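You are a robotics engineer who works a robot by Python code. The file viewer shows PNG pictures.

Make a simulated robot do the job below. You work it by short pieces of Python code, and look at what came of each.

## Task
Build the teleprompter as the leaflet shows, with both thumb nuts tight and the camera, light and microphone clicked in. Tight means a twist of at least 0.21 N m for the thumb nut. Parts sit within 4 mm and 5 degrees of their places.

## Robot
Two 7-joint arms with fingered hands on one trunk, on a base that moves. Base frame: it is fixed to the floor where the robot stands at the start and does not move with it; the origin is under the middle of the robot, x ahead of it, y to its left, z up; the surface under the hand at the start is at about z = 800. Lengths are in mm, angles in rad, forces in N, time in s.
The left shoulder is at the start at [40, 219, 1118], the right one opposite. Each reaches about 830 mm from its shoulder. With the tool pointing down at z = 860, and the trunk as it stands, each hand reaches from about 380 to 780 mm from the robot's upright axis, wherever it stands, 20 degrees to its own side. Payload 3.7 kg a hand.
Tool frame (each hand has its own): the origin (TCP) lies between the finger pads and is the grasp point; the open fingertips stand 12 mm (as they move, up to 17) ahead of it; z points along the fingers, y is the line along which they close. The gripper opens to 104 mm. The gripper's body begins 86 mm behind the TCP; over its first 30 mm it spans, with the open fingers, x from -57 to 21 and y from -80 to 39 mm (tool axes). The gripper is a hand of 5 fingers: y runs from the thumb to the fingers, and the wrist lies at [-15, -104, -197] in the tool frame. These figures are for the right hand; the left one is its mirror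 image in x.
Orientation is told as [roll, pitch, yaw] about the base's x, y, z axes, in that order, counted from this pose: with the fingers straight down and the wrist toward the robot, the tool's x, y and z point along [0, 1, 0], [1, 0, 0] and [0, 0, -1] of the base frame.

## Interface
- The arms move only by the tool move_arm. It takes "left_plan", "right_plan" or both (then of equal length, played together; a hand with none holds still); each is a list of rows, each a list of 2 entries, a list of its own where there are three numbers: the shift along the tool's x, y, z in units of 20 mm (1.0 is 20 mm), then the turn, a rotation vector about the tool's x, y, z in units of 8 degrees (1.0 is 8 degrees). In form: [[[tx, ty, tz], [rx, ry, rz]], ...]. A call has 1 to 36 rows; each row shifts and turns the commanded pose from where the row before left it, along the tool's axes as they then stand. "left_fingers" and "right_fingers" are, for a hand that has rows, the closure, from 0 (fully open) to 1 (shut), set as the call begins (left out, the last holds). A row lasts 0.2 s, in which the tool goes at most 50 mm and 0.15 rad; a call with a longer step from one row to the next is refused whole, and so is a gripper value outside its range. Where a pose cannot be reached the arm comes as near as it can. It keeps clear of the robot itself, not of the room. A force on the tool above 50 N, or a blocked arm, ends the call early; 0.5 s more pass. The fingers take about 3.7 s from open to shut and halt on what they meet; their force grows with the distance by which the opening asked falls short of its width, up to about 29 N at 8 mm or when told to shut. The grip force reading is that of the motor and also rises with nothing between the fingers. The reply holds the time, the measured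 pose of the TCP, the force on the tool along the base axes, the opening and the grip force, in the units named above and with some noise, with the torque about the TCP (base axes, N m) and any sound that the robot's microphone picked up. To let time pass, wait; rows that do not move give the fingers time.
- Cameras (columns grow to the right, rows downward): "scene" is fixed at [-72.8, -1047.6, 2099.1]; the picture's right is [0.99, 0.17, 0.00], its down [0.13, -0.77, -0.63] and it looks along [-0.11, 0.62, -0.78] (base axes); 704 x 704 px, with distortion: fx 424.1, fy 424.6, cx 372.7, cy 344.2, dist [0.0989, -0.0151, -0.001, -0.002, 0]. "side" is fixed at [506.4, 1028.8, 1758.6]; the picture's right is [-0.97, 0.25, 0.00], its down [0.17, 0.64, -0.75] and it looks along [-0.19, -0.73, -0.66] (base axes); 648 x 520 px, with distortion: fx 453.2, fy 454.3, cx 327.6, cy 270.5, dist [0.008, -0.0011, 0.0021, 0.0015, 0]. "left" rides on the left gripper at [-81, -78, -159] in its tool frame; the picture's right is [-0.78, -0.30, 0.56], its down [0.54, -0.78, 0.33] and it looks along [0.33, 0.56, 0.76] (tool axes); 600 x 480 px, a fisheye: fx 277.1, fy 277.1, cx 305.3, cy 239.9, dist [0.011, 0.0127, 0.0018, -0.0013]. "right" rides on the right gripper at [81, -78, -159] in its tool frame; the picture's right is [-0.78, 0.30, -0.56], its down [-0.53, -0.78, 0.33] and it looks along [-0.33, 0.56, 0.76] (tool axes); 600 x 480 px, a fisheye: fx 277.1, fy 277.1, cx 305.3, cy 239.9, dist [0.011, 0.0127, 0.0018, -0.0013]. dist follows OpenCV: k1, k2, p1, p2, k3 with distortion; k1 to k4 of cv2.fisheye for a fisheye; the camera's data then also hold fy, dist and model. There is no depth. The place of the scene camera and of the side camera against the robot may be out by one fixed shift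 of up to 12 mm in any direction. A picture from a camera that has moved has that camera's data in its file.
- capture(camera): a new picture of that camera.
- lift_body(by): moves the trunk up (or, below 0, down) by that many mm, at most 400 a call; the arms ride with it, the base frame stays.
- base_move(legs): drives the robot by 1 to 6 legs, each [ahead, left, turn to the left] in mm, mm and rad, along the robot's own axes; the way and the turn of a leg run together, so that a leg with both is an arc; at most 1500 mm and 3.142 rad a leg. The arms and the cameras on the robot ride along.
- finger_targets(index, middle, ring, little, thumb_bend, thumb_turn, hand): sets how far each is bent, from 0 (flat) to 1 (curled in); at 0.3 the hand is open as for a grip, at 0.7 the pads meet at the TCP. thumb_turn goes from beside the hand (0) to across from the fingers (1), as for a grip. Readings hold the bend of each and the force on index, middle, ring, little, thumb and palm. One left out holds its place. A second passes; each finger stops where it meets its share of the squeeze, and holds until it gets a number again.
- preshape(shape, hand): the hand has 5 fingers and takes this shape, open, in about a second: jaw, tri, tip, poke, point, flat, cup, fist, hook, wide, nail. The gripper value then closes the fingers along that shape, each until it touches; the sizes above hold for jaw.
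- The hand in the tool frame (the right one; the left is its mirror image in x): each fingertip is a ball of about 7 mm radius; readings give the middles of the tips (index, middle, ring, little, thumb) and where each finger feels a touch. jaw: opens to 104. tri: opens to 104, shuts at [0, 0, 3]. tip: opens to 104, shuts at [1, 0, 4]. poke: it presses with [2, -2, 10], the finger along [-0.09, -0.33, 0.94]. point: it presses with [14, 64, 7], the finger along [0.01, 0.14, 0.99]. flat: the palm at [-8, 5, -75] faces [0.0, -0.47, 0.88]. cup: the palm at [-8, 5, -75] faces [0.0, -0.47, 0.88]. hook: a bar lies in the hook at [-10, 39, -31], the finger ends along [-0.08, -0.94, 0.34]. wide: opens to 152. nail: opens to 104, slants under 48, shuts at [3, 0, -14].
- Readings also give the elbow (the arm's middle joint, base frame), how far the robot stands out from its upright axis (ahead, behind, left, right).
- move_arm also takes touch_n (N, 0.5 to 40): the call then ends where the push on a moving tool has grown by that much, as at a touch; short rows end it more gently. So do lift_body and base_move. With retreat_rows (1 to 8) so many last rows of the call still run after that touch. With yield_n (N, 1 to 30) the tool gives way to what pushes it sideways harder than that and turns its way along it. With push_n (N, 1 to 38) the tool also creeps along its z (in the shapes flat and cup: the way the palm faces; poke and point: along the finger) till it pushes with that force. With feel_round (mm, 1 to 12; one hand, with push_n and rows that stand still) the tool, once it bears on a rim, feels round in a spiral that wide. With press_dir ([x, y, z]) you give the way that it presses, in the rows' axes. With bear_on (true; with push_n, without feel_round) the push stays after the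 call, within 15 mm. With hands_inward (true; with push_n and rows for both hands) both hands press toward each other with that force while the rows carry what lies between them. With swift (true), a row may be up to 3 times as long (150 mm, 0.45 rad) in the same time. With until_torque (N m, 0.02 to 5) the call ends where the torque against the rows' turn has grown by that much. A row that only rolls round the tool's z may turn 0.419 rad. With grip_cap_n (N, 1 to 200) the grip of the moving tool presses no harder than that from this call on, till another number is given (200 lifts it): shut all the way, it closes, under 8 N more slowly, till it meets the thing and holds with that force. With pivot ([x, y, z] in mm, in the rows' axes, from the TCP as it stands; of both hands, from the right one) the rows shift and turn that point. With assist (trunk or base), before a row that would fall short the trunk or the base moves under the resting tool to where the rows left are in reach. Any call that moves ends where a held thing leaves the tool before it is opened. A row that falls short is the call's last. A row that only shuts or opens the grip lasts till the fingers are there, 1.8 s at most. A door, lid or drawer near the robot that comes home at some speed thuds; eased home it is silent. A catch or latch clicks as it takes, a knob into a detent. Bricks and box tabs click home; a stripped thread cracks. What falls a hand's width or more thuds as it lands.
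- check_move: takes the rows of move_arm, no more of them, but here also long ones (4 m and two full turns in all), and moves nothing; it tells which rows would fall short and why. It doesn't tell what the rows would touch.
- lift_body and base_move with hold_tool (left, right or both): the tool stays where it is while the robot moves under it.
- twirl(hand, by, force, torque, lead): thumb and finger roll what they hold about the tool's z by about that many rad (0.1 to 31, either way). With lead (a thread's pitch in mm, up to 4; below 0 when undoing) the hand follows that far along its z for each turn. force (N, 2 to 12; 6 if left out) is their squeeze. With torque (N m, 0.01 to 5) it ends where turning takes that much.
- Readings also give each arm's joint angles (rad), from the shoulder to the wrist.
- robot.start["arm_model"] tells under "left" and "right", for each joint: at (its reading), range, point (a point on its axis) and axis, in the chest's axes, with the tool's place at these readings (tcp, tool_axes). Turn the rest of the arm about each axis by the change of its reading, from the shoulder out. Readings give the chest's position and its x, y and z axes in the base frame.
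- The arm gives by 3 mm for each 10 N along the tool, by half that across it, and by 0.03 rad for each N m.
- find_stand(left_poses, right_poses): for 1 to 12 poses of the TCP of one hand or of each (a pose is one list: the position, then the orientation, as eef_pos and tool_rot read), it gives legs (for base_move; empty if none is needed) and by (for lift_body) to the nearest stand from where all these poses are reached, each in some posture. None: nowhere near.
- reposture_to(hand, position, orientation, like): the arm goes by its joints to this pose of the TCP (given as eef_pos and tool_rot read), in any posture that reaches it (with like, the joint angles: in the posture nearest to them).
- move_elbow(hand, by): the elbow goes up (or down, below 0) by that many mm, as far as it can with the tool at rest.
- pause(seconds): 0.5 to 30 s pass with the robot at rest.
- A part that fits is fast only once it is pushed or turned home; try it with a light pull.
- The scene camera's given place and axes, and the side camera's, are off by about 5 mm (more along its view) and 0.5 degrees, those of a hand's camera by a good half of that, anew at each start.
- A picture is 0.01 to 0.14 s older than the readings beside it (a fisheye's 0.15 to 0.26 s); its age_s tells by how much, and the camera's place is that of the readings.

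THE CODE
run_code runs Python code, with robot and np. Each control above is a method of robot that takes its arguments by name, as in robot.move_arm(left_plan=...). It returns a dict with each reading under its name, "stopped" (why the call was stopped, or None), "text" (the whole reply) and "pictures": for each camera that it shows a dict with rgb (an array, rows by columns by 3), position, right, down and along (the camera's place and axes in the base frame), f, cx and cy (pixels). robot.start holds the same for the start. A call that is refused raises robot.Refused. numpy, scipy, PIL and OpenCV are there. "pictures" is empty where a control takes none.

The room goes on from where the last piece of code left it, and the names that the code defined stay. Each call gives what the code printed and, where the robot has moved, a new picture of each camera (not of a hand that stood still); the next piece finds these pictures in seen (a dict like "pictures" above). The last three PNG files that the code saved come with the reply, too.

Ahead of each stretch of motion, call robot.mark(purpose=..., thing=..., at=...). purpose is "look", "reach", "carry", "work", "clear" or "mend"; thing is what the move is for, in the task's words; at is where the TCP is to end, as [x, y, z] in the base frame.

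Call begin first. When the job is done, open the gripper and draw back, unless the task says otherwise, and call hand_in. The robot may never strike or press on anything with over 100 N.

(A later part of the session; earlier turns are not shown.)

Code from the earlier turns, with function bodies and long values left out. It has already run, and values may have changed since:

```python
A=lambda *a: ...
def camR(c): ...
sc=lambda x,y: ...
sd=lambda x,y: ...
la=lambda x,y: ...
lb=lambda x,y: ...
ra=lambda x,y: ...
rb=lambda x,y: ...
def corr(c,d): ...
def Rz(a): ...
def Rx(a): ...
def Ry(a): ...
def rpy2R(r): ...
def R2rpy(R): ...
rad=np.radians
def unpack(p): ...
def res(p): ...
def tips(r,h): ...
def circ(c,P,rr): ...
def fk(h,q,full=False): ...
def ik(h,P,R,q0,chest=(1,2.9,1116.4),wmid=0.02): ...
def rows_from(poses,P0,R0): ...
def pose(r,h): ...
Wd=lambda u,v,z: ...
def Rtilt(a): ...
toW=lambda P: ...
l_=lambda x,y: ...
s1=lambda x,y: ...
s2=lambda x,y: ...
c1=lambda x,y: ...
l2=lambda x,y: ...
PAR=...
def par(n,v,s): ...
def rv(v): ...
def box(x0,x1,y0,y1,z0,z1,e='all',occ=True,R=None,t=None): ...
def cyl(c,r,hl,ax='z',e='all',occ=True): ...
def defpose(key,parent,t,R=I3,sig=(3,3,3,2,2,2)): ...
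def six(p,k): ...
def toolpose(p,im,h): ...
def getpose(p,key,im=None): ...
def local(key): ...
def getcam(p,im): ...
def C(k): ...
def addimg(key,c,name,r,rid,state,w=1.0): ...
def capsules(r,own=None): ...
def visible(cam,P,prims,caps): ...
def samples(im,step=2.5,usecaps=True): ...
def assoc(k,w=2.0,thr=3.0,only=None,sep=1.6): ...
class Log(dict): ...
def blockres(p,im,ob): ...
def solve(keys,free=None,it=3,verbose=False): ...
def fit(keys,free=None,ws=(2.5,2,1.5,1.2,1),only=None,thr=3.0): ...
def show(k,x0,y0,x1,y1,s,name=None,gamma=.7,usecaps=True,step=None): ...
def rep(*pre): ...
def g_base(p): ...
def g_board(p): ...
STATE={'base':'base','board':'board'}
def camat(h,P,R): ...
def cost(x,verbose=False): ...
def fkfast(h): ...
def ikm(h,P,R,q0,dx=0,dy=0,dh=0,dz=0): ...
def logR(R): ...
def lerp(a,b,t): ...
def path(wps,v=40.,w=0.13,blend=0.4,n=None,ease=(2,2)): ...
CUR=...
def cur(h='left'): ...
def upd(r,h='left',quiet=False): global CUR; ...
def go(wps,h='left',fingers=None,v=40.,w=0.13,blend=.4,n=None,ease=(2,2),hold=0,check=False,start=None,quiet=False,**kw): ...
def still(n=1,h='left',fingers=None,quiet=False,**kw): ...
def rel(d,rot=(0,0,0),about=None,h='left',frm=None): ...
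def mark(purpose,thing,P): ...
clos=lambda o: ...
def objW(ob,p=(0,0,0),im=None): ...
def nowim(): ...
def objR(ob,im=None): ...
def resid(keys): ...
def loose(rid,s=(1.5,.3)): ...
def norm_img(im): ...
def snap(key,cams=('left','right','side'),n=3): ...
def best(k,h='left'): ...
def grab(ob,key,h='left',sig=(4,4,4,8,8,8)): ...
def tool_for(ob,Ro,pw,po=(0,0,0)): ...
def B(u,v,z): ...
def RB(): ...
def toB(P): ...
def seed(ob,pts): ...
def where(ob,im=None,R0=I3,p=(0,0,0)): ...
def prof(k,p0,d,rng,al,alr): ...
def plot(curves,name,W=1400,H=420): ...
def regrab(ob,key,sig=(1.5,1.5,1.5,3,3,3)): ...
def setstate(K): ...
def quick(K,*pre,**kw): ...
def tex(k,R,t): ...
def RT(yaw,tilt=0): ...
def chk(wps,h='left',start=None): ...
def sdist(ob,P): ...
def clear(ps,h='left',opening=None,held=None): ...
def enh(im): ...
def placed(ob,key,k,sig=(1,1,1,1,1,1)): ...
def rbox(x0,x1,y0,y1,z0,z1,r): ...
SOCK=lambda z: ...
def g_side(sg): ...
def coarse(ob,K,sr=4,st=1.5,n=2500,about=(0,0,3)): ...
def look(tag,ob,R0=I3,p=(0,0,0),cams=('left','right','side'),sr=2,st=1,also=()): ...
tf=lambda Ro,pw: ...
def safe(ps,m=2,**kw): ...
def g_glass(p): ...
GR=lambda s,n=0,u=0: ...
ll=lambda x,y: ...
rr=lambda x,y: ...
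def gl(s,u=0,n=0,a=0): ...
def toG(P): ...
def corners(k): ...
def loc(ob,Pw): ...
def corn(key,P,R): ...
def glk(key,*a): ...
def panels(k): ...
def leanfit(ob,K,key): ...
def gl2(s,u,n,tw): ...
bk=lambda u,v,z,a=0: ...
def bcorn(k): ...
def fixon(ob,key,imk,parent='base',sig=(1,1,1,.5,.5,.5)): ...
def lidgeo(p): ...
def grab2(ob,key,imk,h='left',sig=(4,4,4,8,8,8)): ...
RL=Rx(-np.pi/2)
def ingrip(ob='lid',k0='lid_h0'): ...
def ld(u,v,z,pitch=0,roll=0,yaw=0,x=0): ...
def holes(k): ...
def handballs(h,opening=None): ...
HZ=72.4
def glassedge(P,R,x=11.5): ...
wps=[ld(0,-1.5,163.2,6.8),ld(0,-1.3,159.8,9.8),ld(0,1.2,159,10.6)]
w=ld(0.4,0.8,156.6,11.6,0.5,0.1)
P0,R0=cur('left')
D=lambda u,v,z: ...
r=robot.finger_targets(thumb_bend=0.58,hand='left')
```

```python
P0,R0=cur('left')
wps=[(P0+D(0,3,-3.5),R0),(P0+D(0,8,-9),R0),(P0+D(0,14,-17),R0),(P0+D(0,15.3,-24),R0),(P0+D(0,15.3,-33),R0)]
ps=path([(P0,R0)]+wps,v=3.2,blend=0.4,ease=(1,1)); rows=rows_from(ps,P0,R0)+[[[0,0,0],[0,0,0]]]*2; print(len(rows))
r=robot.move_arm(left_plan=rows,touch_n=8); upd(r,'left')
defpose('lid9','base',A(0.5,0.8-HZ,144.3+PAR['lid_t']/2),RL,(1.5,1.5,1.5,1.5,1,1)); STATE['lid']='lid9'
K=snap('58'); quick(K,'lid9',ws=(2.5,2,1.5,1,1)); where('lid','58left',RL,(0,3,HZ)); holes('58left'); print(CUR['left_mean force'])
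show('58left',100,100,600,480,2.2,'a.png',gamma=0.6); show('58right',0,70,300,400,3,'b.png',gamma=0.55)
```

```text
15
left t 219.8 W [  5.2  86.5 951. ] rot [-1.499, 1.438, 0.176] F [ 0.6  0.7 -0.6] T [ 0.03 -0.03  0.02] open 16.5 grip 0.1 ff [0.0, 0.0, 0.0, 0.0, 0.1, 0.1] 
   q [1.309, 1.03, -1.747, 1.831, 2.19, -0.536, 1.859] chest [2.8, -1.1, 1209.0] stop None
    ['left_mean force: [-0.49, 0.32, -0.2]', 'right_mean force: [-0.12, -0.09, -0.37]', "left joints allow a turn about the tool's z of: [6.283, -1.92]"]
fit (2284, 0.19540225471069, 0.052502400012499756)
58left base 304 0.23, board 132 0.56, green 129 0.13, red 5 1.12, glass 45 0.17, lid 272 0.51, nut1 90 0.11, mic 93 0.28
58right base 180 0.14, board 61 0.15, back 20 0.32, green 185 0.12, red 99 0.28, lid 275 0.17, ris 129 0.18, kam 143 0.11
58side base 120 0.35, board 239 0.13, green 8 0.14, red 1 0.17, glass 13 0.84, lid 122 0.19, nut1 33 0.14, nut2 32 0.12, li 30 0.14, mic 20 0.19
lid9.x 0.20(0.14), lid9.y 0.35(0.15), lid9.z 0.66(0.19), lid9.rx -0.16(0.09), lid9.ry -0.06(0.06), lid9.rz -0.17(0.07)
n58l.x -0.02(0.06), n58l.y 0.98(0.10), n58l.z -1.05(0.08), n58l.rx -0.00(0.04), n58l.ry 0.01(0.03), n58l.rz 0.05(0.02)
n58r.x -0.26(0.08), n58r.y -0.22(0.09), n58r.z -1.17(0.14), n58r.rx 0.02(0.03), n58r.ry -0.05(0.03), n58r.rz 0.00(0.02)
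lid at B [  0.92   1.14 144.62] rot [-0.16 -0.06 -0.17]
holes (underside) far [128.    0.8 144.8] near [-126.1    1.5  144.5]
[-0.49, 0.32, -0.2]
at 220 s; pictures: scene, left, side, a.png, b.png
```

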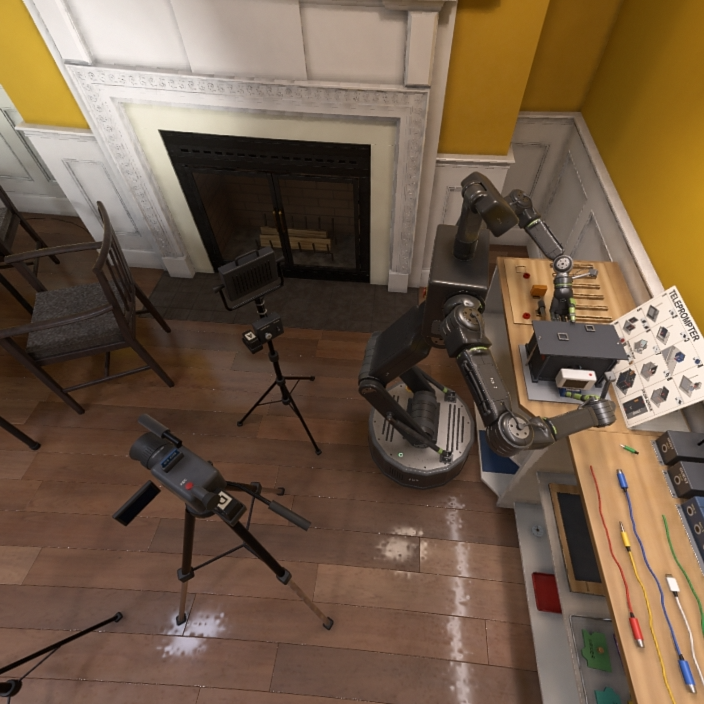

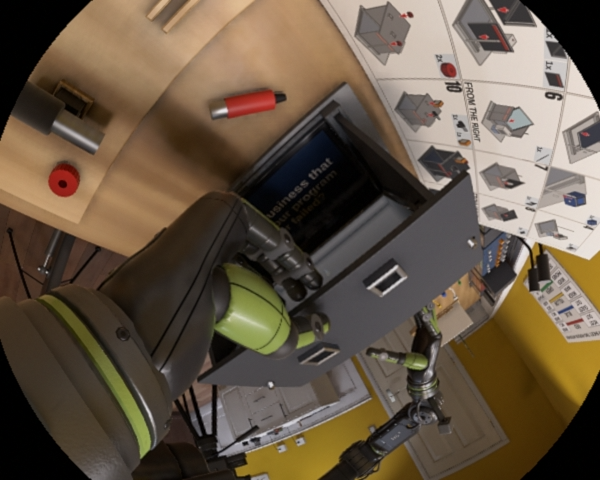

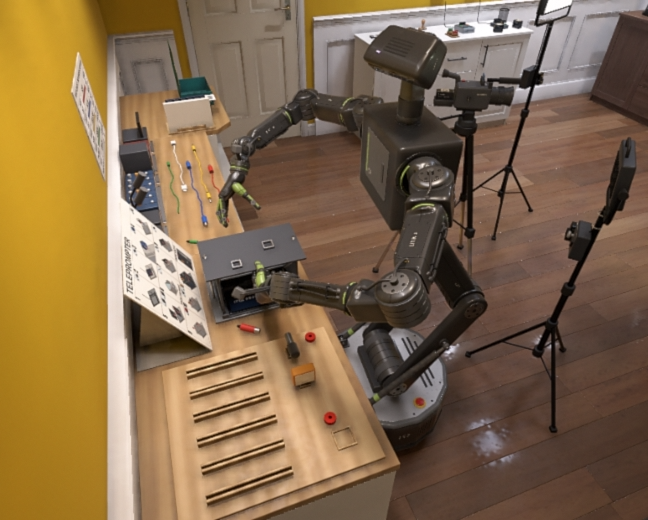

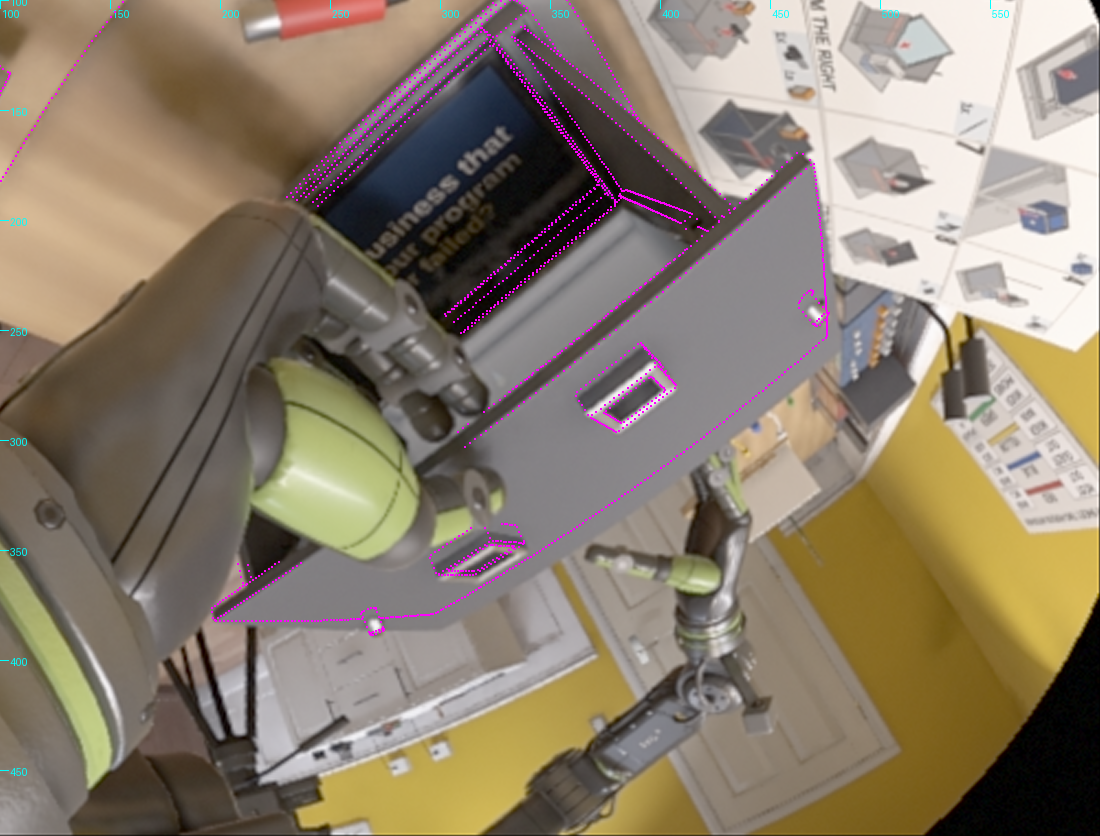

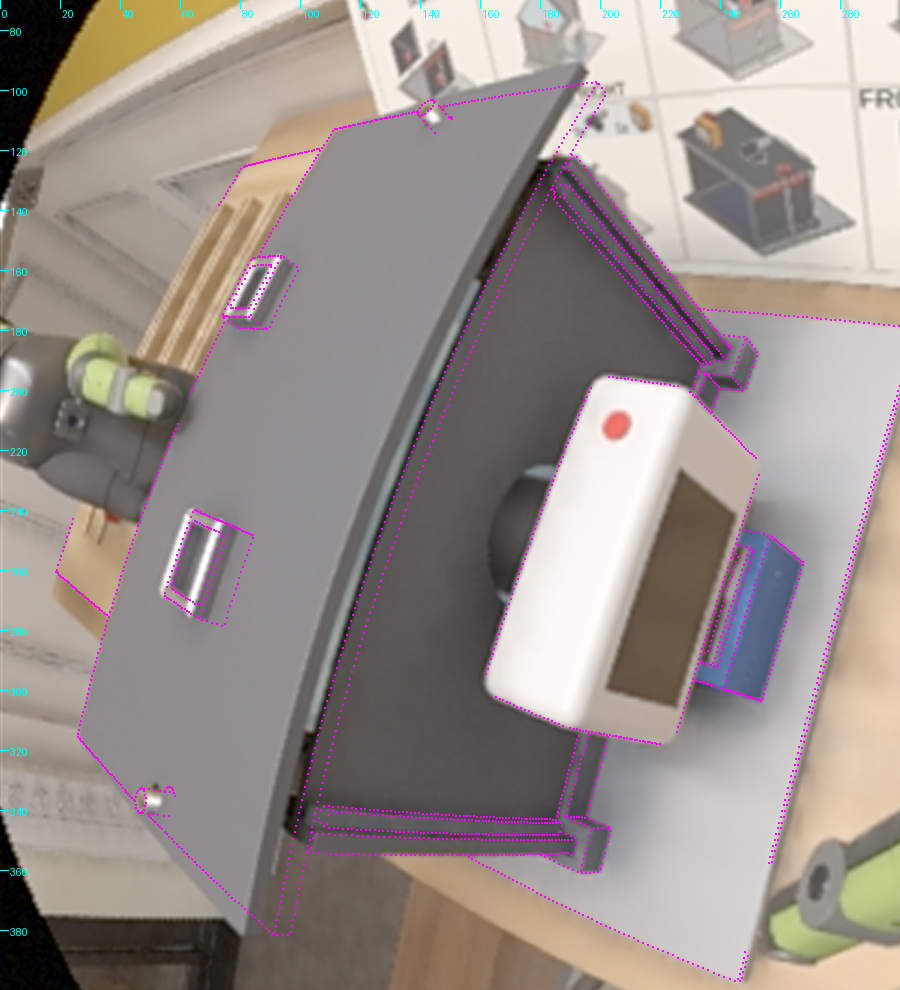

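```python
K=snap('59',n=4)
defpose('lid9','base',A(0.7,1.0-HZ,144.3+PAR['lid_t']/2+9),Rx(rad(-3.2))@RL,(1.5,1.5,1.5,1.5,1,1)); setstate(K)
coarse('lid',K,1.2,1.0,about=(0,0,0)) if 0 else None
quick(K,'lid9',ws=(3,2.5,2,1.5,1,1)); where('lid','59left',RL,(0,3,HZ)); holes('59left')
show('59left',100,100,600,480,2.2,'a.png',gamma=0.6); show('59right',0,70,300,400,3,'b.png',gamma=0.55)
```

```text
fit (2880, 0.18736087881437247, 0.02048399851013303)
59left base 303 0.22, board 133 0.54, green 145 0.14, glass 27 0.14, lid 517 0.20, nut1 90 0.11, mic 94 0.32
59right base 179 0.16, board 61 0.13, back 156 0.27, green 196 0.18, red 104 0.24, lid 482 0.20, ris 129 0.18, kam 143 0.12
59side base 116 0.36, board 239 0.12, green 8 0.14, red 1 0.18, glass 13 0.84, lid 121 0.12, nut1 33 0.13, nut2 32 0.12, li 30 0.14, mic 19 0.19
lid9.x 0.49(0.11), lid9.y 0.55(0.11), lid9.z 2.26(0.12), lid9.rx -0.71(0.06), lid9.ry 0.03(0.04), lid9.rz 0.07(0.05)
n59l.x -0.00(0.06), n59l.y 0.81(0.08), n59l.z -1.24(0.07), n59l.rx 0.05(0.03), n59l.ry 0.02(0.03), n59l.rz 0.05(0.02)
n59r.x -0.28(0.08), n59r.y -0.34(0.08), n59r.z -1.01(0.13), n59r.rx 0.03(0.03), n59r.ry -0.06(0.03), n59r.rz -0.00(0.02)
lid at B [  1.1    1.18 150.49] rot [-3.91  0.03  0.07]
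holes (underside) far [128.2   1.3 150.4] near [-126.     1.   150.6]
at 220 s; pictures: a.png, b.png
```

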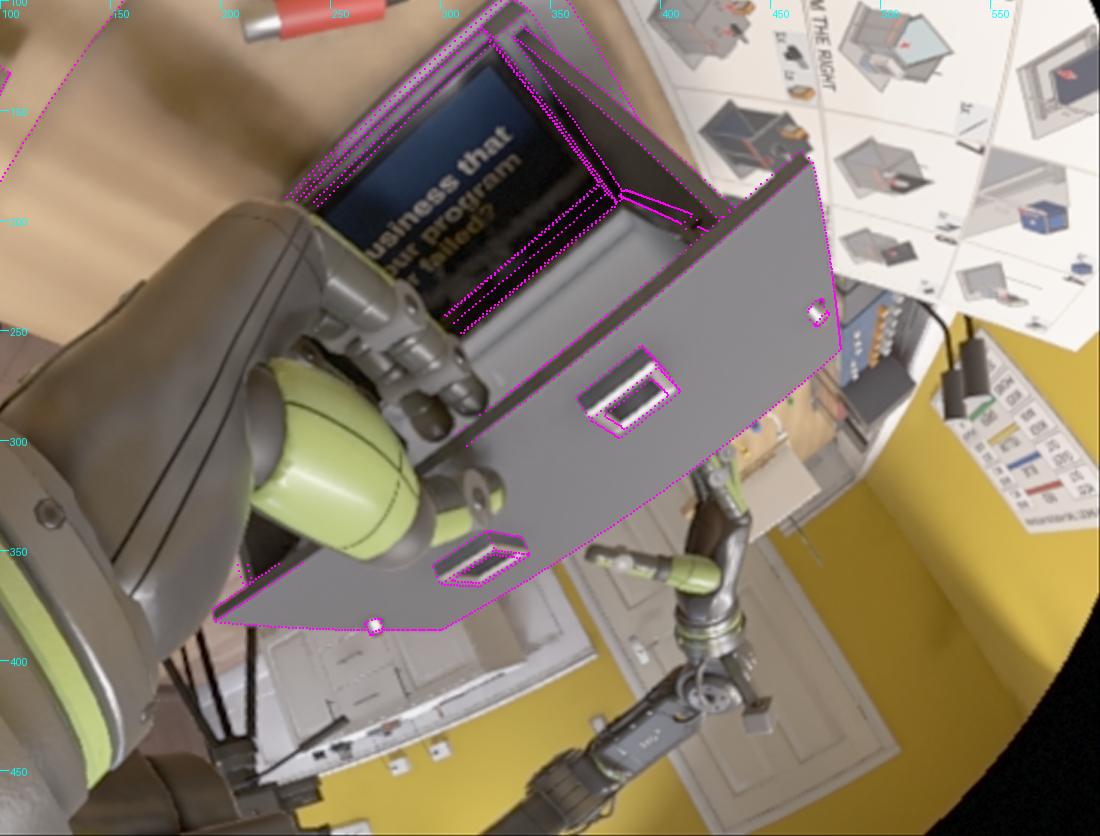

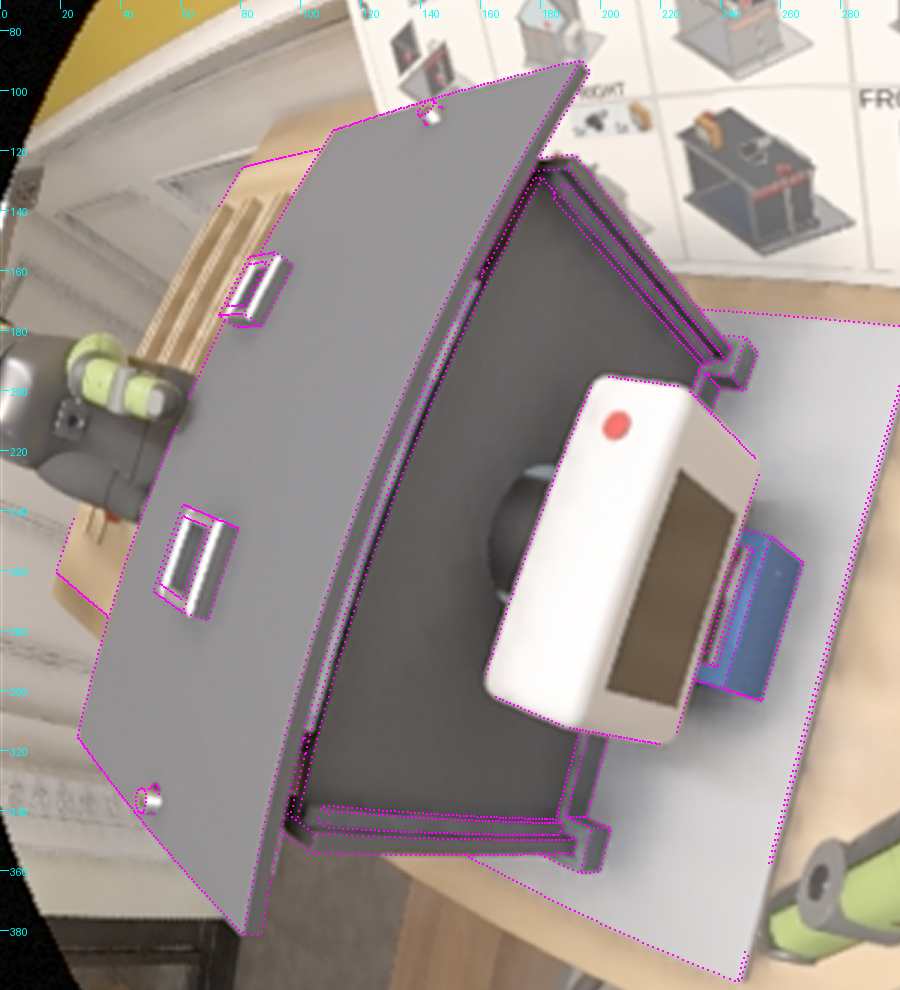

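```python
P0,R0=cur('left'); print(toB(best('59left')[0]))
mark('mend','lid',P0+D(0,-1.5,12))
wps=[(P0+D(0,0,6),R0),(P0+D(0,-1.2,12),R0)]
ps=path([(P0,R0)]+wps,v=4,blend=0.4,ease=(1,1)); rows=rows_from(ps,P0,R0); print(len(rows))
r=robot.move_arm(left_plan=rows); upd(r,'left')
r=robot.finger_targets(thumb_bend=0.69,hand='left'); upd(r,'left')
print(CUR['left_fingertips'],CUR['left_bend'])
defpose('lid10','base',A(1.0,1.0-HZ,150.5+PAR['lid_t']/2),RL,(1.5,1.5,1.5,1.5,1,1)); STATE['lid']='lid10'
grab('lid','lid_g60')
K=look('60','lid',RL,(0,3,HZ),sr=1.5,st=1); ingrip(); holes('60left'); print(glassedge(*best('60left')),CUR['left_mean force'])
show('60left',100,100,600,480,2.2,'a.png',gamma=0.6); show('60right',0,70,300,400,3,'b.png',gamma=0.55)
```

```text
[  3.715  88.547 138.76 ]
5
left t 221.3 W [  3.9  86.8 961.2] rot [-1.496, 1.439, 0.18] F [-0.3  0.  -1.6] T [ 0.03 -0.    0.  ] open 16.5 grip 0.4 ff [0.2, 0.1, 0.1, 0.1, 0.0, 0.1] 
   q [1.339, 1.038, -1.747, 1.85, 2.178, -0.548, 1.894] chest [2.9, -1.0, 1209.0] stop None
    ["left joints allow a turn about the tool's z of: [6.283, -1.92]"]
left t 222.3 W [  3.6  87.  961.1] rot [-1.5, 1.435, 0.173] F [-1.   0.7 -0.1] T [ 0.01 -0.03 -0.01] open 3.7 grip 6.3 ff [2.4, 2.3, 1.7, 0.1, 6.2, 0.1] 
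   q [1.337, 1.038, -1.745, 1.85, 2.178, -0.546, 1.892] chest [1.6, 0.4, 1208.2] stop None
    ['left_mean force: [-0.68, 0.4, 0.14]', 'left_touch: [[-5.8, 4.3, 4.4], [9.2, 1.5, 4.4], [28.5, -1.6, 0.4], -, [0.0, -3.5, 4.4]]', 'right_mean force: [-0.2, 0.02, 0.12]']
[[-6.3, 8.7, 4.6], [10.8, 6.8, 4.5], [28.7, 5.0, 1.6], [43.2, 2.2, -12.9], [0.2, -9.2, 4.3]] [0.66, 0.69, 0.7, 0.72, 0.7, 1.0]
fit (1586, 0.175906986032593, 0.09551059537386891)
coarse [ 1.1  2.5 -0.8  1.2 -0.2  0.1] 356 477
fit (2590, 0.20266493393189733, 0.022612832225938392)
60left base 297 0.23, board 128 0.45, green 96 0.12, red 6 0.82, glass 47 0.21, lid 501 0.27, nut1 82 0.14, mic 93 0.27
60right base 177 0.13, board 57 0.14, back 19 0.32, green 189 0.20, red 100 0.23, lid 382 0.21, ris 131 0.22, kam 143 0.11
60side base 108 0.33, board 239 0.12, green 9 0.14, glass 1 1.04, lid 142 0.16, nut1 33 0.13, nut2 32 0.12, li 30 0.14, mic 19 0.21
lid_60.x 0.69(0.12), lid_60.y -0.78(0.12), lid_60.z 0.79(0.14), lid_60.rx 0.25(0.06), lid_60.ry 0.10(0.06), lid_60.rz 0.06(0.03)
n60l.x 0.19(0.07), n60l.y 0.33(0.09), n60l.z 0.33(0.07), n60l.rx 0.07(0.03), n60l.ry 0.06(0.03), n60l.rz 0.04(0.02)
n60r.x -0.19(0.08), n60r.y -0.54(0.08), n60r.z -1.12(0.13), n60r.rx 0.04(0.03), n60r.ry -0.04(0.03), n60r.rz -0.00(0.02)
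lid at B [  1.01   0.69 150.56] rot [-1.45  0.02 -0.03]
tcp in obj [  2.5   1.  159.7] rot in tool [1.9 0.1 3.3]
holes (underside) far [128.1   0.6 150.5] near [-126.     0.8  150.6]
[array([ 6.5, 15.5]), array([ 9.3, 12.7])] [-0.68, 0.4, 0.14]
at 222 s; pictures: scene, left, side, a.png, b.png
```

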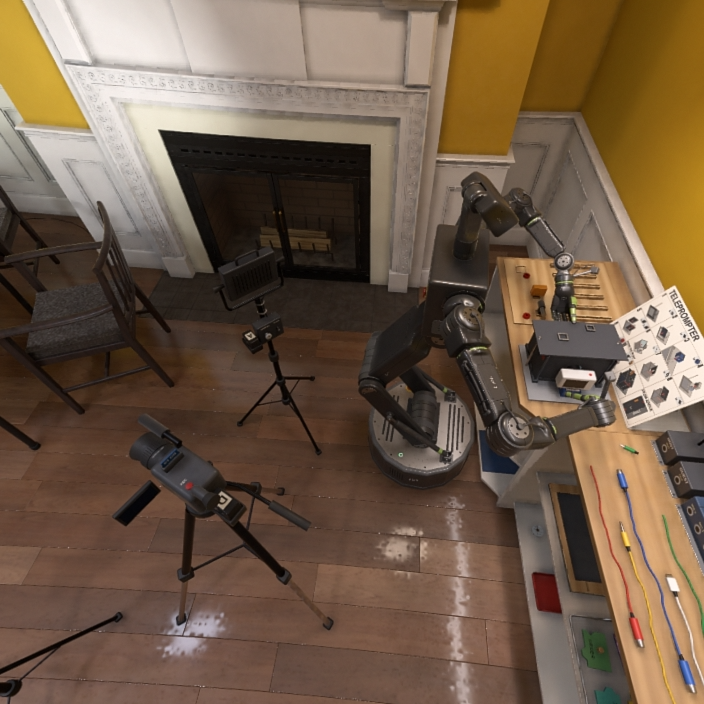

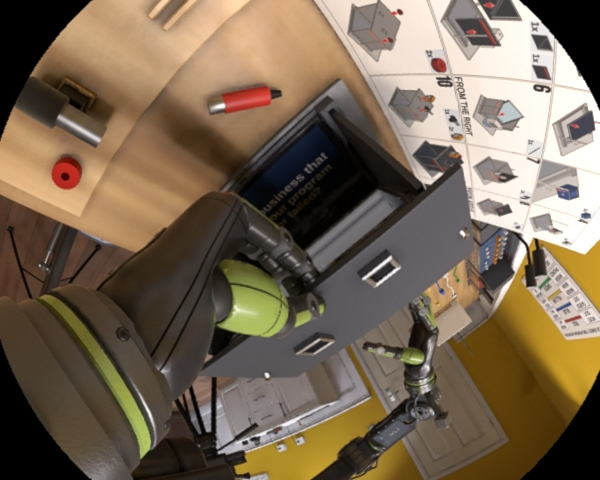

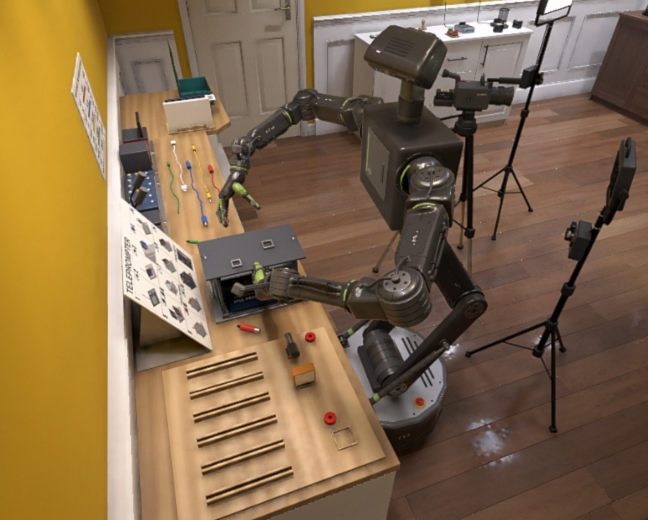

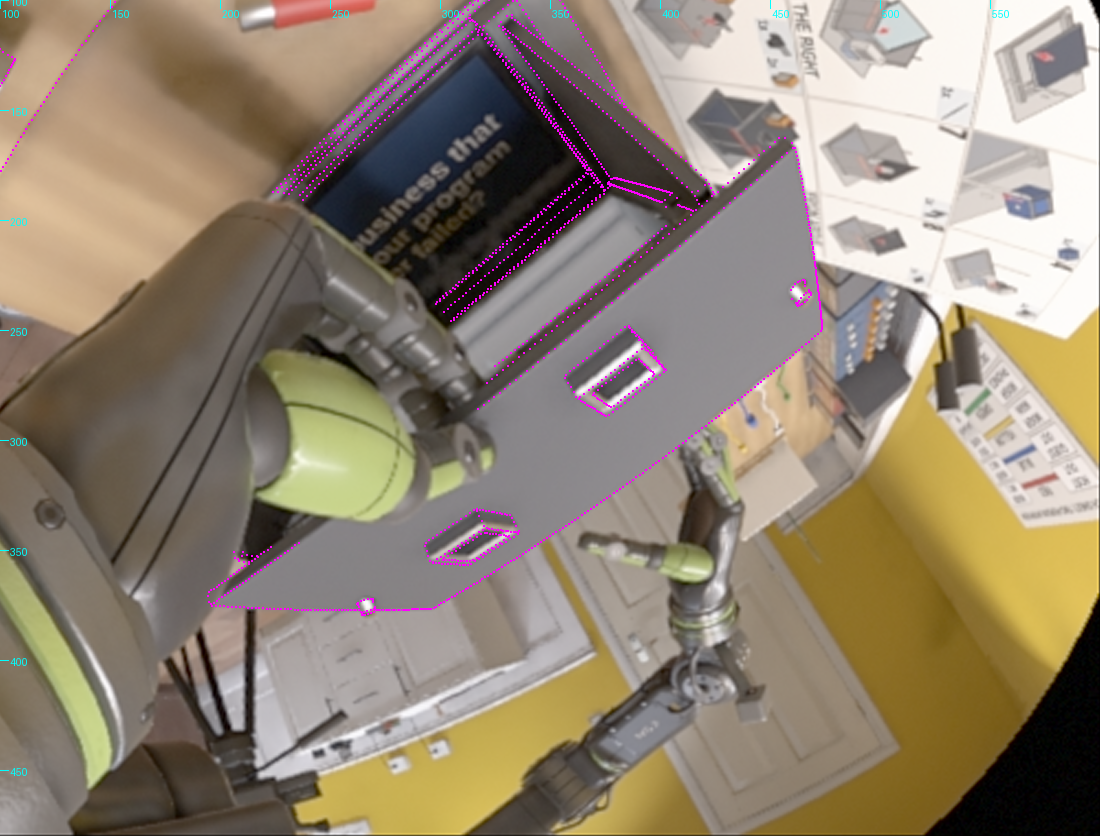

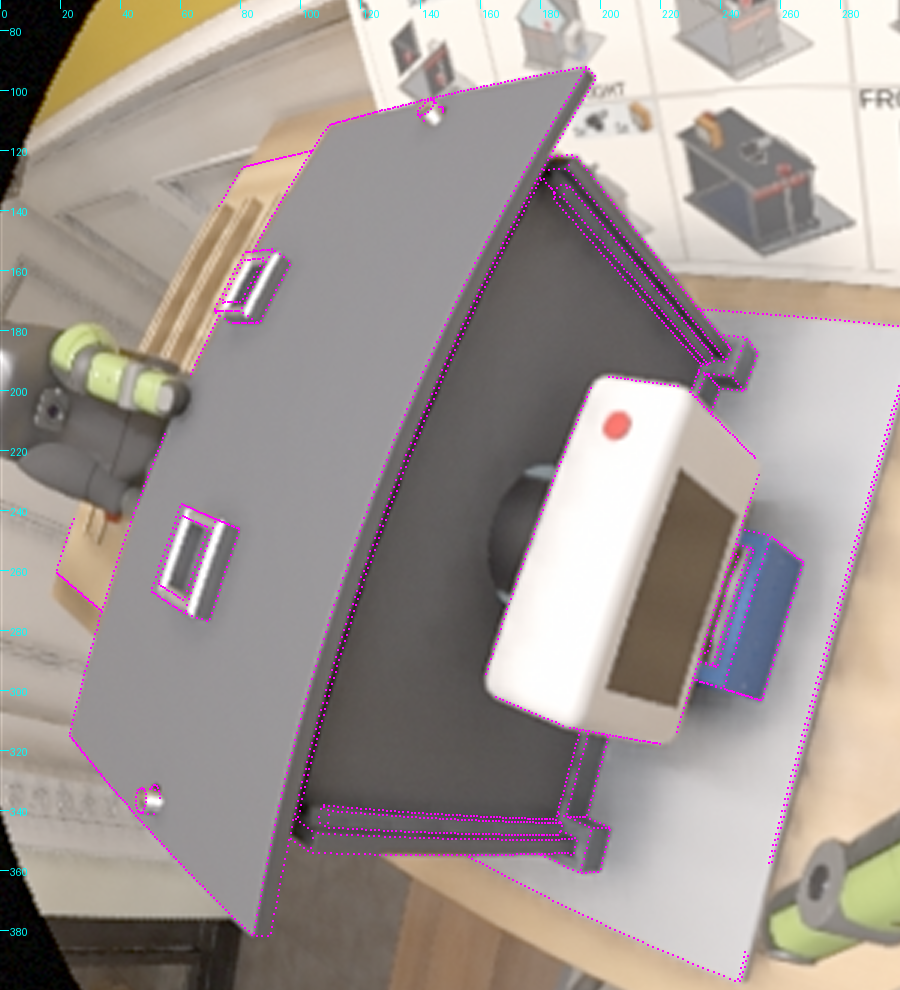

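```python
def raw(wps,v=0.5,w=0.01,hold=3,h='left',**kw):
    P0,R0=cur(h); ps=path([(P0,R0)]+wps,v=v,w=w,blend=0.3,ease=(1,1)); rows=rows_from(ps,P0,R0)+[[[0,0,0],[0,0,0]]]*hold
    r=robot.move_arm(**{h+'_plan':rows},**kw); upd(r,h); return r
P0,R0=cur('left')
r=raw([(P0+D(-1.6,-1.0,0),Rz(rad(-0.3))@R0)],v=0.4)
K=look('61','lid',RL,(0,3,HZ),sr=2.5,st=1); ingrip(); holes('61left'); print(glassedge(*best('61left')),CUR['left_mean force'])
show('61right',0,70,300,400,3,'b.png',gamma=0.55)
```

```text
left t 224.6 W [  4.1  84.9 962.6] rot [-1.496, 1.436, 0.169] F [-0.1  1.  -0.4] T [-0.01 -0.04  0.  ] open 4.7 grip 2.9 ff [1.7, 1.4, 0.9, 0.0, 2.6, 0.0] 
   q [1.374, 1.033, -1.791, 1.85, 2.215, -0.539, 1.864] chest [1.9, 0.4, 1207.8] stop None
    ['left_mean force: [0.1, 0.57, -0.18]', 'left_touch: [[-6.1, 2.1, 4.9], [8.1, 0.5, 3.7], [28.6, -1.4, 1.0], -, [0.4, -4.2, 2.5]]', 'right_mean force: [0.05, -0.28, -0.01]', "left joints allow a turn about the tool's z of: [6.283, -1.92]"]
fit (1593, 0.154005024914025, 0.010655906164717946)
coarse [-0.   0.3  0.7 -3.1 -0.2 -0.2] 295 472
fit (2739, 0.16768761488563882, 0.009021342011813985)
61left base 300 0.22, board 128 0.45, green 144 0.16, red 7 0.65, glass 43 0.14, lid 494 0.22, nut1 82 0.13, mic 96 0.26
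61right base 182 0.16, board 55 0.12, back 18 0.27, green 188 0.09, red 96 0.16, lid 487 0.16, ris 128 0.22, kam 143 0.13
61side base 96 0.35, board 240 0.13, green 8 0.09, glass 5 0.12, lid 148 0.10, nut1 33 0.14, nut2 32 0.12, li 30 0.12, mic 20 0.21
lid_61.x -0.10(0.11), lid_61.y -0.16(0.12), lid_61.z -0.96(0.14), lid_61.rx -0.19(0.06), lid_61.ry 0.04(0.05), lid_61.rz 0.08(0.03)
n61l.x -0.05(0.06), n61l.y 0.13(0.09), n61l.z -0.56(0.07), n61l.rx 0.08(0.03), n61l.ry 0.05(0.03), n61l.rz 0.03(0.02)
n61r.x -0.20(0.08), n61r.y -0.52(0.08), n61r.z -1.09(0.14), n61r.rx 0.03(0.03), n61r.ry -0.02(0.03), n61r.rz -0.02(0.02)
lid at B [  0.23  -0.2  146.64] rot [1.88 0.1  0.03]
tcp in obj [  2.3   1.5 159.4] rot in tool [-1.4  0.1  3.3]
holes (underside) far [127.3  -0.1 146.4] near [-126.8   -0.3  146.9]
[array([ 7.1, 14.3]), array([ 9.9, 11.5])] [0.1, 0.57, -0.18]
at 225 s; pictures: scene, side, b.png
```

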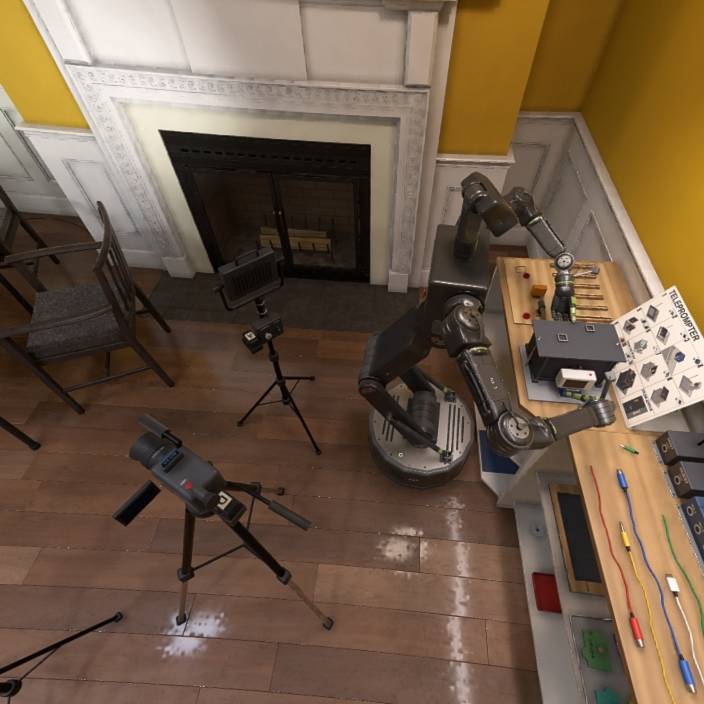

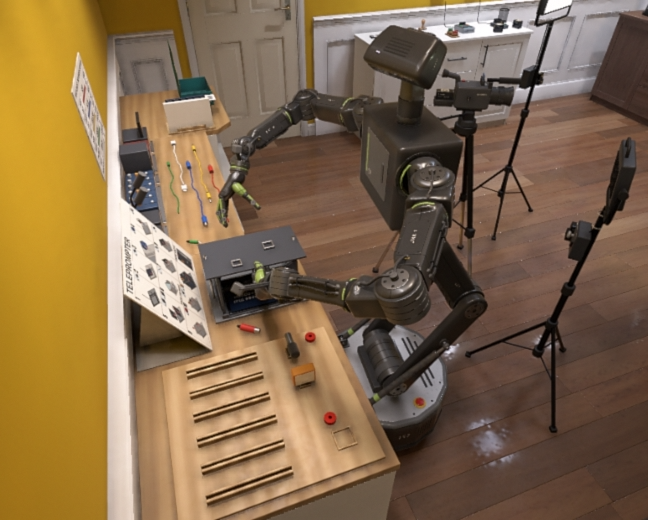

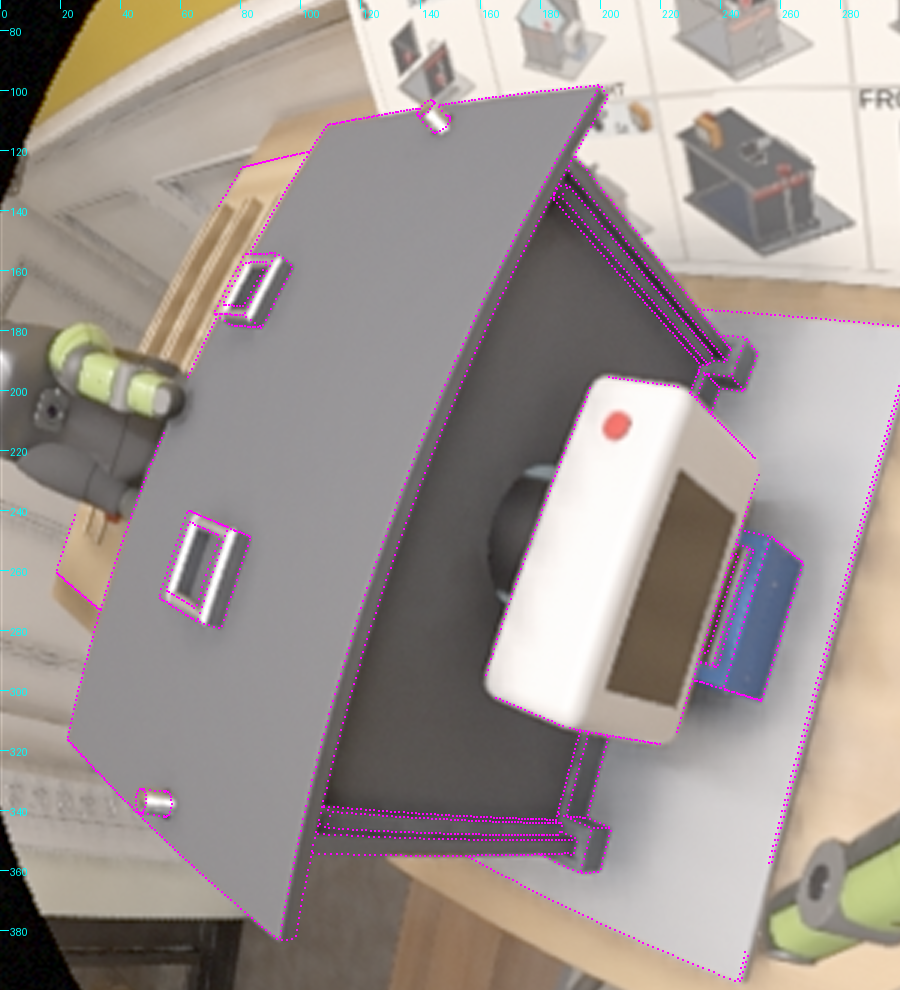

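```python
defpose('lid11','base',A(0,-HZ,144.3+PAR['lid_t']/2),RL,(.5,.5,.5,.3,.3,.3)); heldlid=STATE['lid']; STATE['lid']='lid11'
for ob in('nut1','nut2','li','mic'): where(ob)
def bestik(P,R,h='left',dz=90):
    out=[]
    for q00 in(A(1.5,0.6,-1.7,1.8,1.6,-1.2,1.0),A(1.5,0.6,-1.7,1.8,1.6,-1.2,-1.0),A(0.6,1.6,0.1,2.1,1.7,-1.5,0.6)): out.append(ikm(h,P,R,q00,dz=dz))
    return max(out,key=lambda x:x[1])
for nm,P in(('near',B(-127,0,170)),('far',B(127,0,170)),('nut1',objW('nut1',(0,0,14))),('nut2',objW('nut2',(0,0,14)))):
    for yaw in(-120,-90,-60,-30,0,30,60):
        q,m=bestik(P,RT(yaw)); print(nm,yaw,q.round(2),round(m,2))
for yaw in(-60,-30,0,30,60): print(yaw,end=' '); clear([(objW('nut1',(0,0,14)),RT(yaw))],opening=42)
```

```text
nut1 at B [-92.2  247.36  -3.89] rot [0.   0.   0.02]
nut2 at B [-58.35 492.61  -3.89] rot [0.   0.   0.02]
li at B [-32.82 374.2   -3.89] rot [0.   0.   0.25]
mic at B [-32.72 274.79  -3.89] rot [0.   0.   0.25]
near -120 [ 1.41  0.54 -1.47  1.93  1.84 -1.11 -0.7 ] 0.58
near -90 [ 1.45  0.63 -1.54  2.15  1.44 -0.94  0.05] 0.36
near -60 [ 1.51  0.59 -1.63  2.31  0.98 -1.09  0.9 ] 0.2
near -30 [ 1.75  0.38 -1.85  2.36  0.87 -1.34  1.71] 0.15
near 0 [ 1.95  0.11 -1.96  2.27  1.13 -1.49  2.32] 0.24
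near 30 [ 1.98 -0.06 -1.96  2.09  1.47 -1.6   2.71] 0.3
near 60 [ 2.22 -0.27 -2.15  1.86  1.98 -1.39  2.91] 0.09
far -120 [ 1.5  -0.1  -1.31  0.17  1.93 -1.62 -1.72] -0.03
far -90 [ 1.46  0.27 -1.45  0.93  1.94 -1.16 -0.93] 0.67
far -60 [ 1.49  0.4  -1.54  1.28  1.56 -0.91 -0.09] 0.8
far -30 [ 1.49  0.39 -1.55  1.45  1.08 -1.05  0.75] 0.79
far 0 [ 1.59  0.26 -1.69  1.43  0.97 -1.29  1.39] 0.66
far 30 [ 1.65  0.07 -1.8   1.23  1.09 -1.53  1.83] 0.47
far 60 [ 1.69 -0.16 -1.97  0.85  1.39 -1.68  2.12] 0.24
nut1 -120 [ 1.21  1.09 -1.73  1.73  2.04 -1.05 -1.62] 0.78
nut1 -90 [ 1.2   1.23 -1.78  1.9   1.91 -0.69 -1.15] 0.61
nut1 -60 [ 0.96  1.33 -1.59  2.09  1.22 -0.48 -0.17] 0.42
nut1 -30 [ 0.85  1.32 -1.56  2.25  0.39 -0.7   0.98] 0.27
nut1 0 [ 0.84  1.19 -1.6   2.33  0.19 -1.2   1.58] 0.18
nut1 30 [ 1.19  0.95 -1.96  2.3   0.37 -1.61  2.22] 0.21
nut1 60 [ 1.32  0.75 -2.03  2.17  0.78 -1.78  2.74] 0.23
nut2 -120 [ 1.16  1.19 -1.66  1.01  2.21 -1.52 -2.34] 0.49
nut2 -90 [ 0.64  1.32 -1.03  1.17  2.2  -1.3  -1.91] 0.67
nut2 -60 [-0.17  1.38 -0.23  1.41  2.15 -0.95 -1.45] 0.71
nut2 -30 [ 1.06  1.62 -1.75  1.65  2.23 -0.36 -0.98] 0.63
nut2 0 [ 0.95  1.65 -1.67  1.86  0.67 -0.34  0.99] 0.65
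nut2 30 [ 0.91  1.58 -1.61  1.98  0.42 -0.82  1.68] 0.53
nut2 60 [ 0.97  1.45 -1.6   1.97  0.56 -1.26  2.05] 0.54
-60 hand clearance: board 2.5@0, nut1 6.6@0, mic -8.5@0 of 1
-30 hand clearance: board 2.5@0, nut1 6.6@0, mic -4.1@0 of 1
0 hand clearance: board 2.5@0, lid 58.2@0, nut1 6.6@0, mic 8.7@0 of 1
30 hand clearance: board 2.5@0, red 26.6@0, glass 43.3@0, lid 25.0@0, nut1 6.6@0, li 59.2@0, mic 11.7@0 of 1
60 hand clearance: board 2.5@0, red 38.5@0, glass 42.7@0, lid 26.0@0, nut1 6.6@0, mic 16.4@0 of 1
at 225 s; pictures: none, as the robot has not moved
```

```python
P0,R0=cur('left'); N1=objW('nut1')
wa=[(P0+D(0,1.5,-3),R0),(P0+D(0,3,-5),R0)]
wb=[(P0+D(0,45,-4),R0),(B(-60,215,125),RT(50,35)),(N1+A(0,0,85),RT(30)),(N1+A(0,0,66),RT(30))]
ps=path([wa[-1]]+wb); print(len(ps)); safe(ps,opening=26,m=1.0)
assert chk(wa+wb+[(N1+A(0,0,14),RT(30)),(N1+A(0,0,190),RT(30)),(B(-127,0,200),RT(30)),(B(-127,0,163),RT(30)),(B(-127,0,163),RT(-15))])
mark('clear','lid',wb[0][0])
r=go(wa,v=2,ease=(1,1),fingers=clos(26),quiet=True)
print(CUR['left_opening'],CUR['left_finger forces'],CUR['left_contact_force'])
mark('reach','thumb nut',N1+A(0,0,14))
r=go(wb)
r=robot.preshape(shape='tip',hand='left'); upd(r,'left'); print(CUR['left_fingertips'])
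K=snap('62'); leanfit('red',K,'red9'); leanfit('green',K,'green9'); quick(K,'lid11','red9','green9',ws=(2.5,2,1.5,1,1)); where('lid','62left',RL,(0,3,HZ)); panels('62left')
show('62left',0,0,600,480,2,'a.png',gamma=0.6); show('62right',0,70,300,400,3,'b.png',gamma=0.55)
```

```text
18
hand clearance: board 54.5@17, glass 18.0@0, lid 11.5@0, nut1 40.0@17, mic 33.0@17 of 18
left hand would fall short: row 8, 9 (row 8: joint 4 at its end (1 is at the shoulder); short by 62.0 mm and 0.0 rad; another posture of the arm reaches the last pose; with assist the robot looks for a place from which the rows are in reach)
Traceback (most recent call last):
  File "code112", line 5, in <module>
    assert chk(wa+wb+[(N1+A(0,0,14),RT(30)),(N1+A(0,0,190),RT(30)),(B(-127,0,200),RT(30)),(B(-127,0,163),RT(30)),(B(-127,0,163),RT(-15))])
           ~~~^^^^^^^^^^^^^^^^^^^^^^^^^^^^^^^^^^^^^^^^^^^^^^^^^^^^^^^^^^^^^^^^^^^^^^^^^^^^^^^^^^^^^^^^^^^^^^^^^^^^^^^^^^^^^^^^^^^^^^^^^^^^
AssertionError
at 225 s; pictures: scene, side
```

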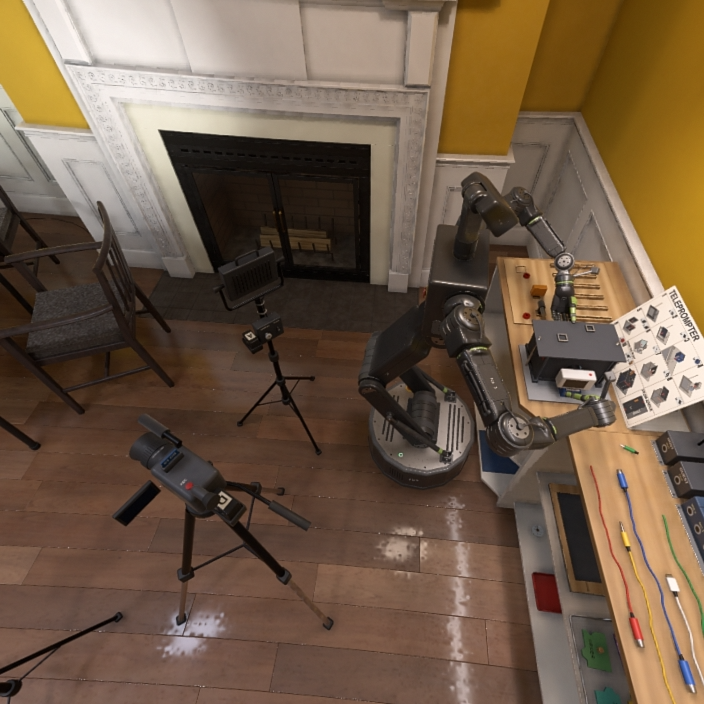

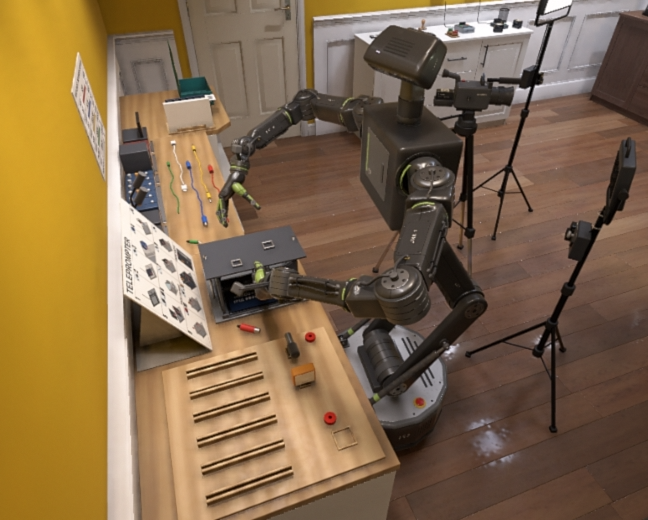

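```python
def scan(wps,start=None,q=None,step=2,**kw):
    q=A(CUR['left_joint angles']) if q is None else q; ps=path([start or cur('left')]+wps,**kw)
    for P,R in ps[::step]+[ps[-1]]:
        q,m=ikm('left',P,R,q,dz=90); print(toB(P).round(0),q.round(2),round(m,2))
    return q
wb=[(P0+D(0,45,-4),R0),(B(-50,205,115),RT(55,35)),(N1+A(0,0,58),RT(30))]
q=scan(wb)
wc=[(N1+A(0,0,14),RT(30)),(N1+A(0,0,55),RT(30)),(B(-20,160,190),RT(30)),(B(-70,60,205),RT(30)),(B(-127,0,190),RT(30)),(B(-127,0,163),RT(30)),(B(-127,0,163),RT(-15))]
scan(wc,wb[-1],q)
chk(wa+wb+wc)
```

```text
[  3.  99. 150.] [ 1.26  1.06 -1.65  1.83  2.17 -0.61  1.87] 0.68
[ -4. 141. 143.] [ 1.29  1.15 -1.66  1.86  2.06 -0.69  1.87] 0.65
[-17. 158. 135.] [ 1.24  1.19 -1.53  1.98  1.67 -0.84  2.09] 0.53
[-29. 176. 128.] [ 1.2   1.2  -1.44  2.1   1.38 -1.02  2.23] 0.41
[-42. 194. 119.] [ 1.18  1.18 -1.41  2.22  1.14 -1.21  2.3 ] 0.3
[-56. 211. 105.] [ 1.3   1.15 -1.6   2.3   0.95 -1.34  2.32] 0.21
[-71. 226.  85.] [ 1.4   1.09 -1.81  2.36  0.78 -1.45  2.3 ] 0.16
[-85. 240.  65.] [ 1.41  1.01 -1.97  2.39  0.6  -1.57  2.26] 0.12
[-92. 247.  54.] [ 1.39  0.96 -2.04  2.4   0.51 -1.64  2.24] 0.11
[-92. 247.  54.] [ 1.39  0.96 -2.04  2.4   0.51 -1.64  2.24] 0.11
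[-92. 247.  41.] [ 1.34  0.96 -2.02  2.37  0.47 -1.63  2.23] 0.14
[-88. 242.  58.] [ 1.43  0.94 -2.05  2.39  0.54 -1.64  2.25] 0.12
[-57. 205. 118.] [ 1.74  0.77 -2.1   2.35  0.86 -1.61  2.3 ] 0.16
[-30. 164. 176.] [ 1.96  0.61 -2.08  2.24  1.13 -1.56  2.27] 0.27
[-52.  97. 200.] [ 2.07  0.34 -2.07  2.18  1.35 -1.52  2.41] 0.33
[-95.  34. 198.] [ 2.11  0.08 -2.01  2.13  1.49 -1.52  2.58] 0.39
[-127.    0.  163.] [ 1.96 -0.05 -1.97  2.1   1.42 -1.6   2.69] 0.31
[-127.    0.  163.] [ 1.95  0.02 -1.97  2.19  1.26 -1.55  2.52] 0.32
[-127.    0.  163.] [ 1.93  0.11 -1.97  2.27  1.1  -1.48  2.32] 0.24
[-127.    0.  163.] [ 1.87  0.21 -1.95  2.32  0.98 -1.43  2.11] 0.19
[-127.    0.  163.] [ 1.86  0.23 -1.94  2.33  0.95 -1.42  2.06] 0.18
every row is in reach
at 225 s; pictures: scene, side
```

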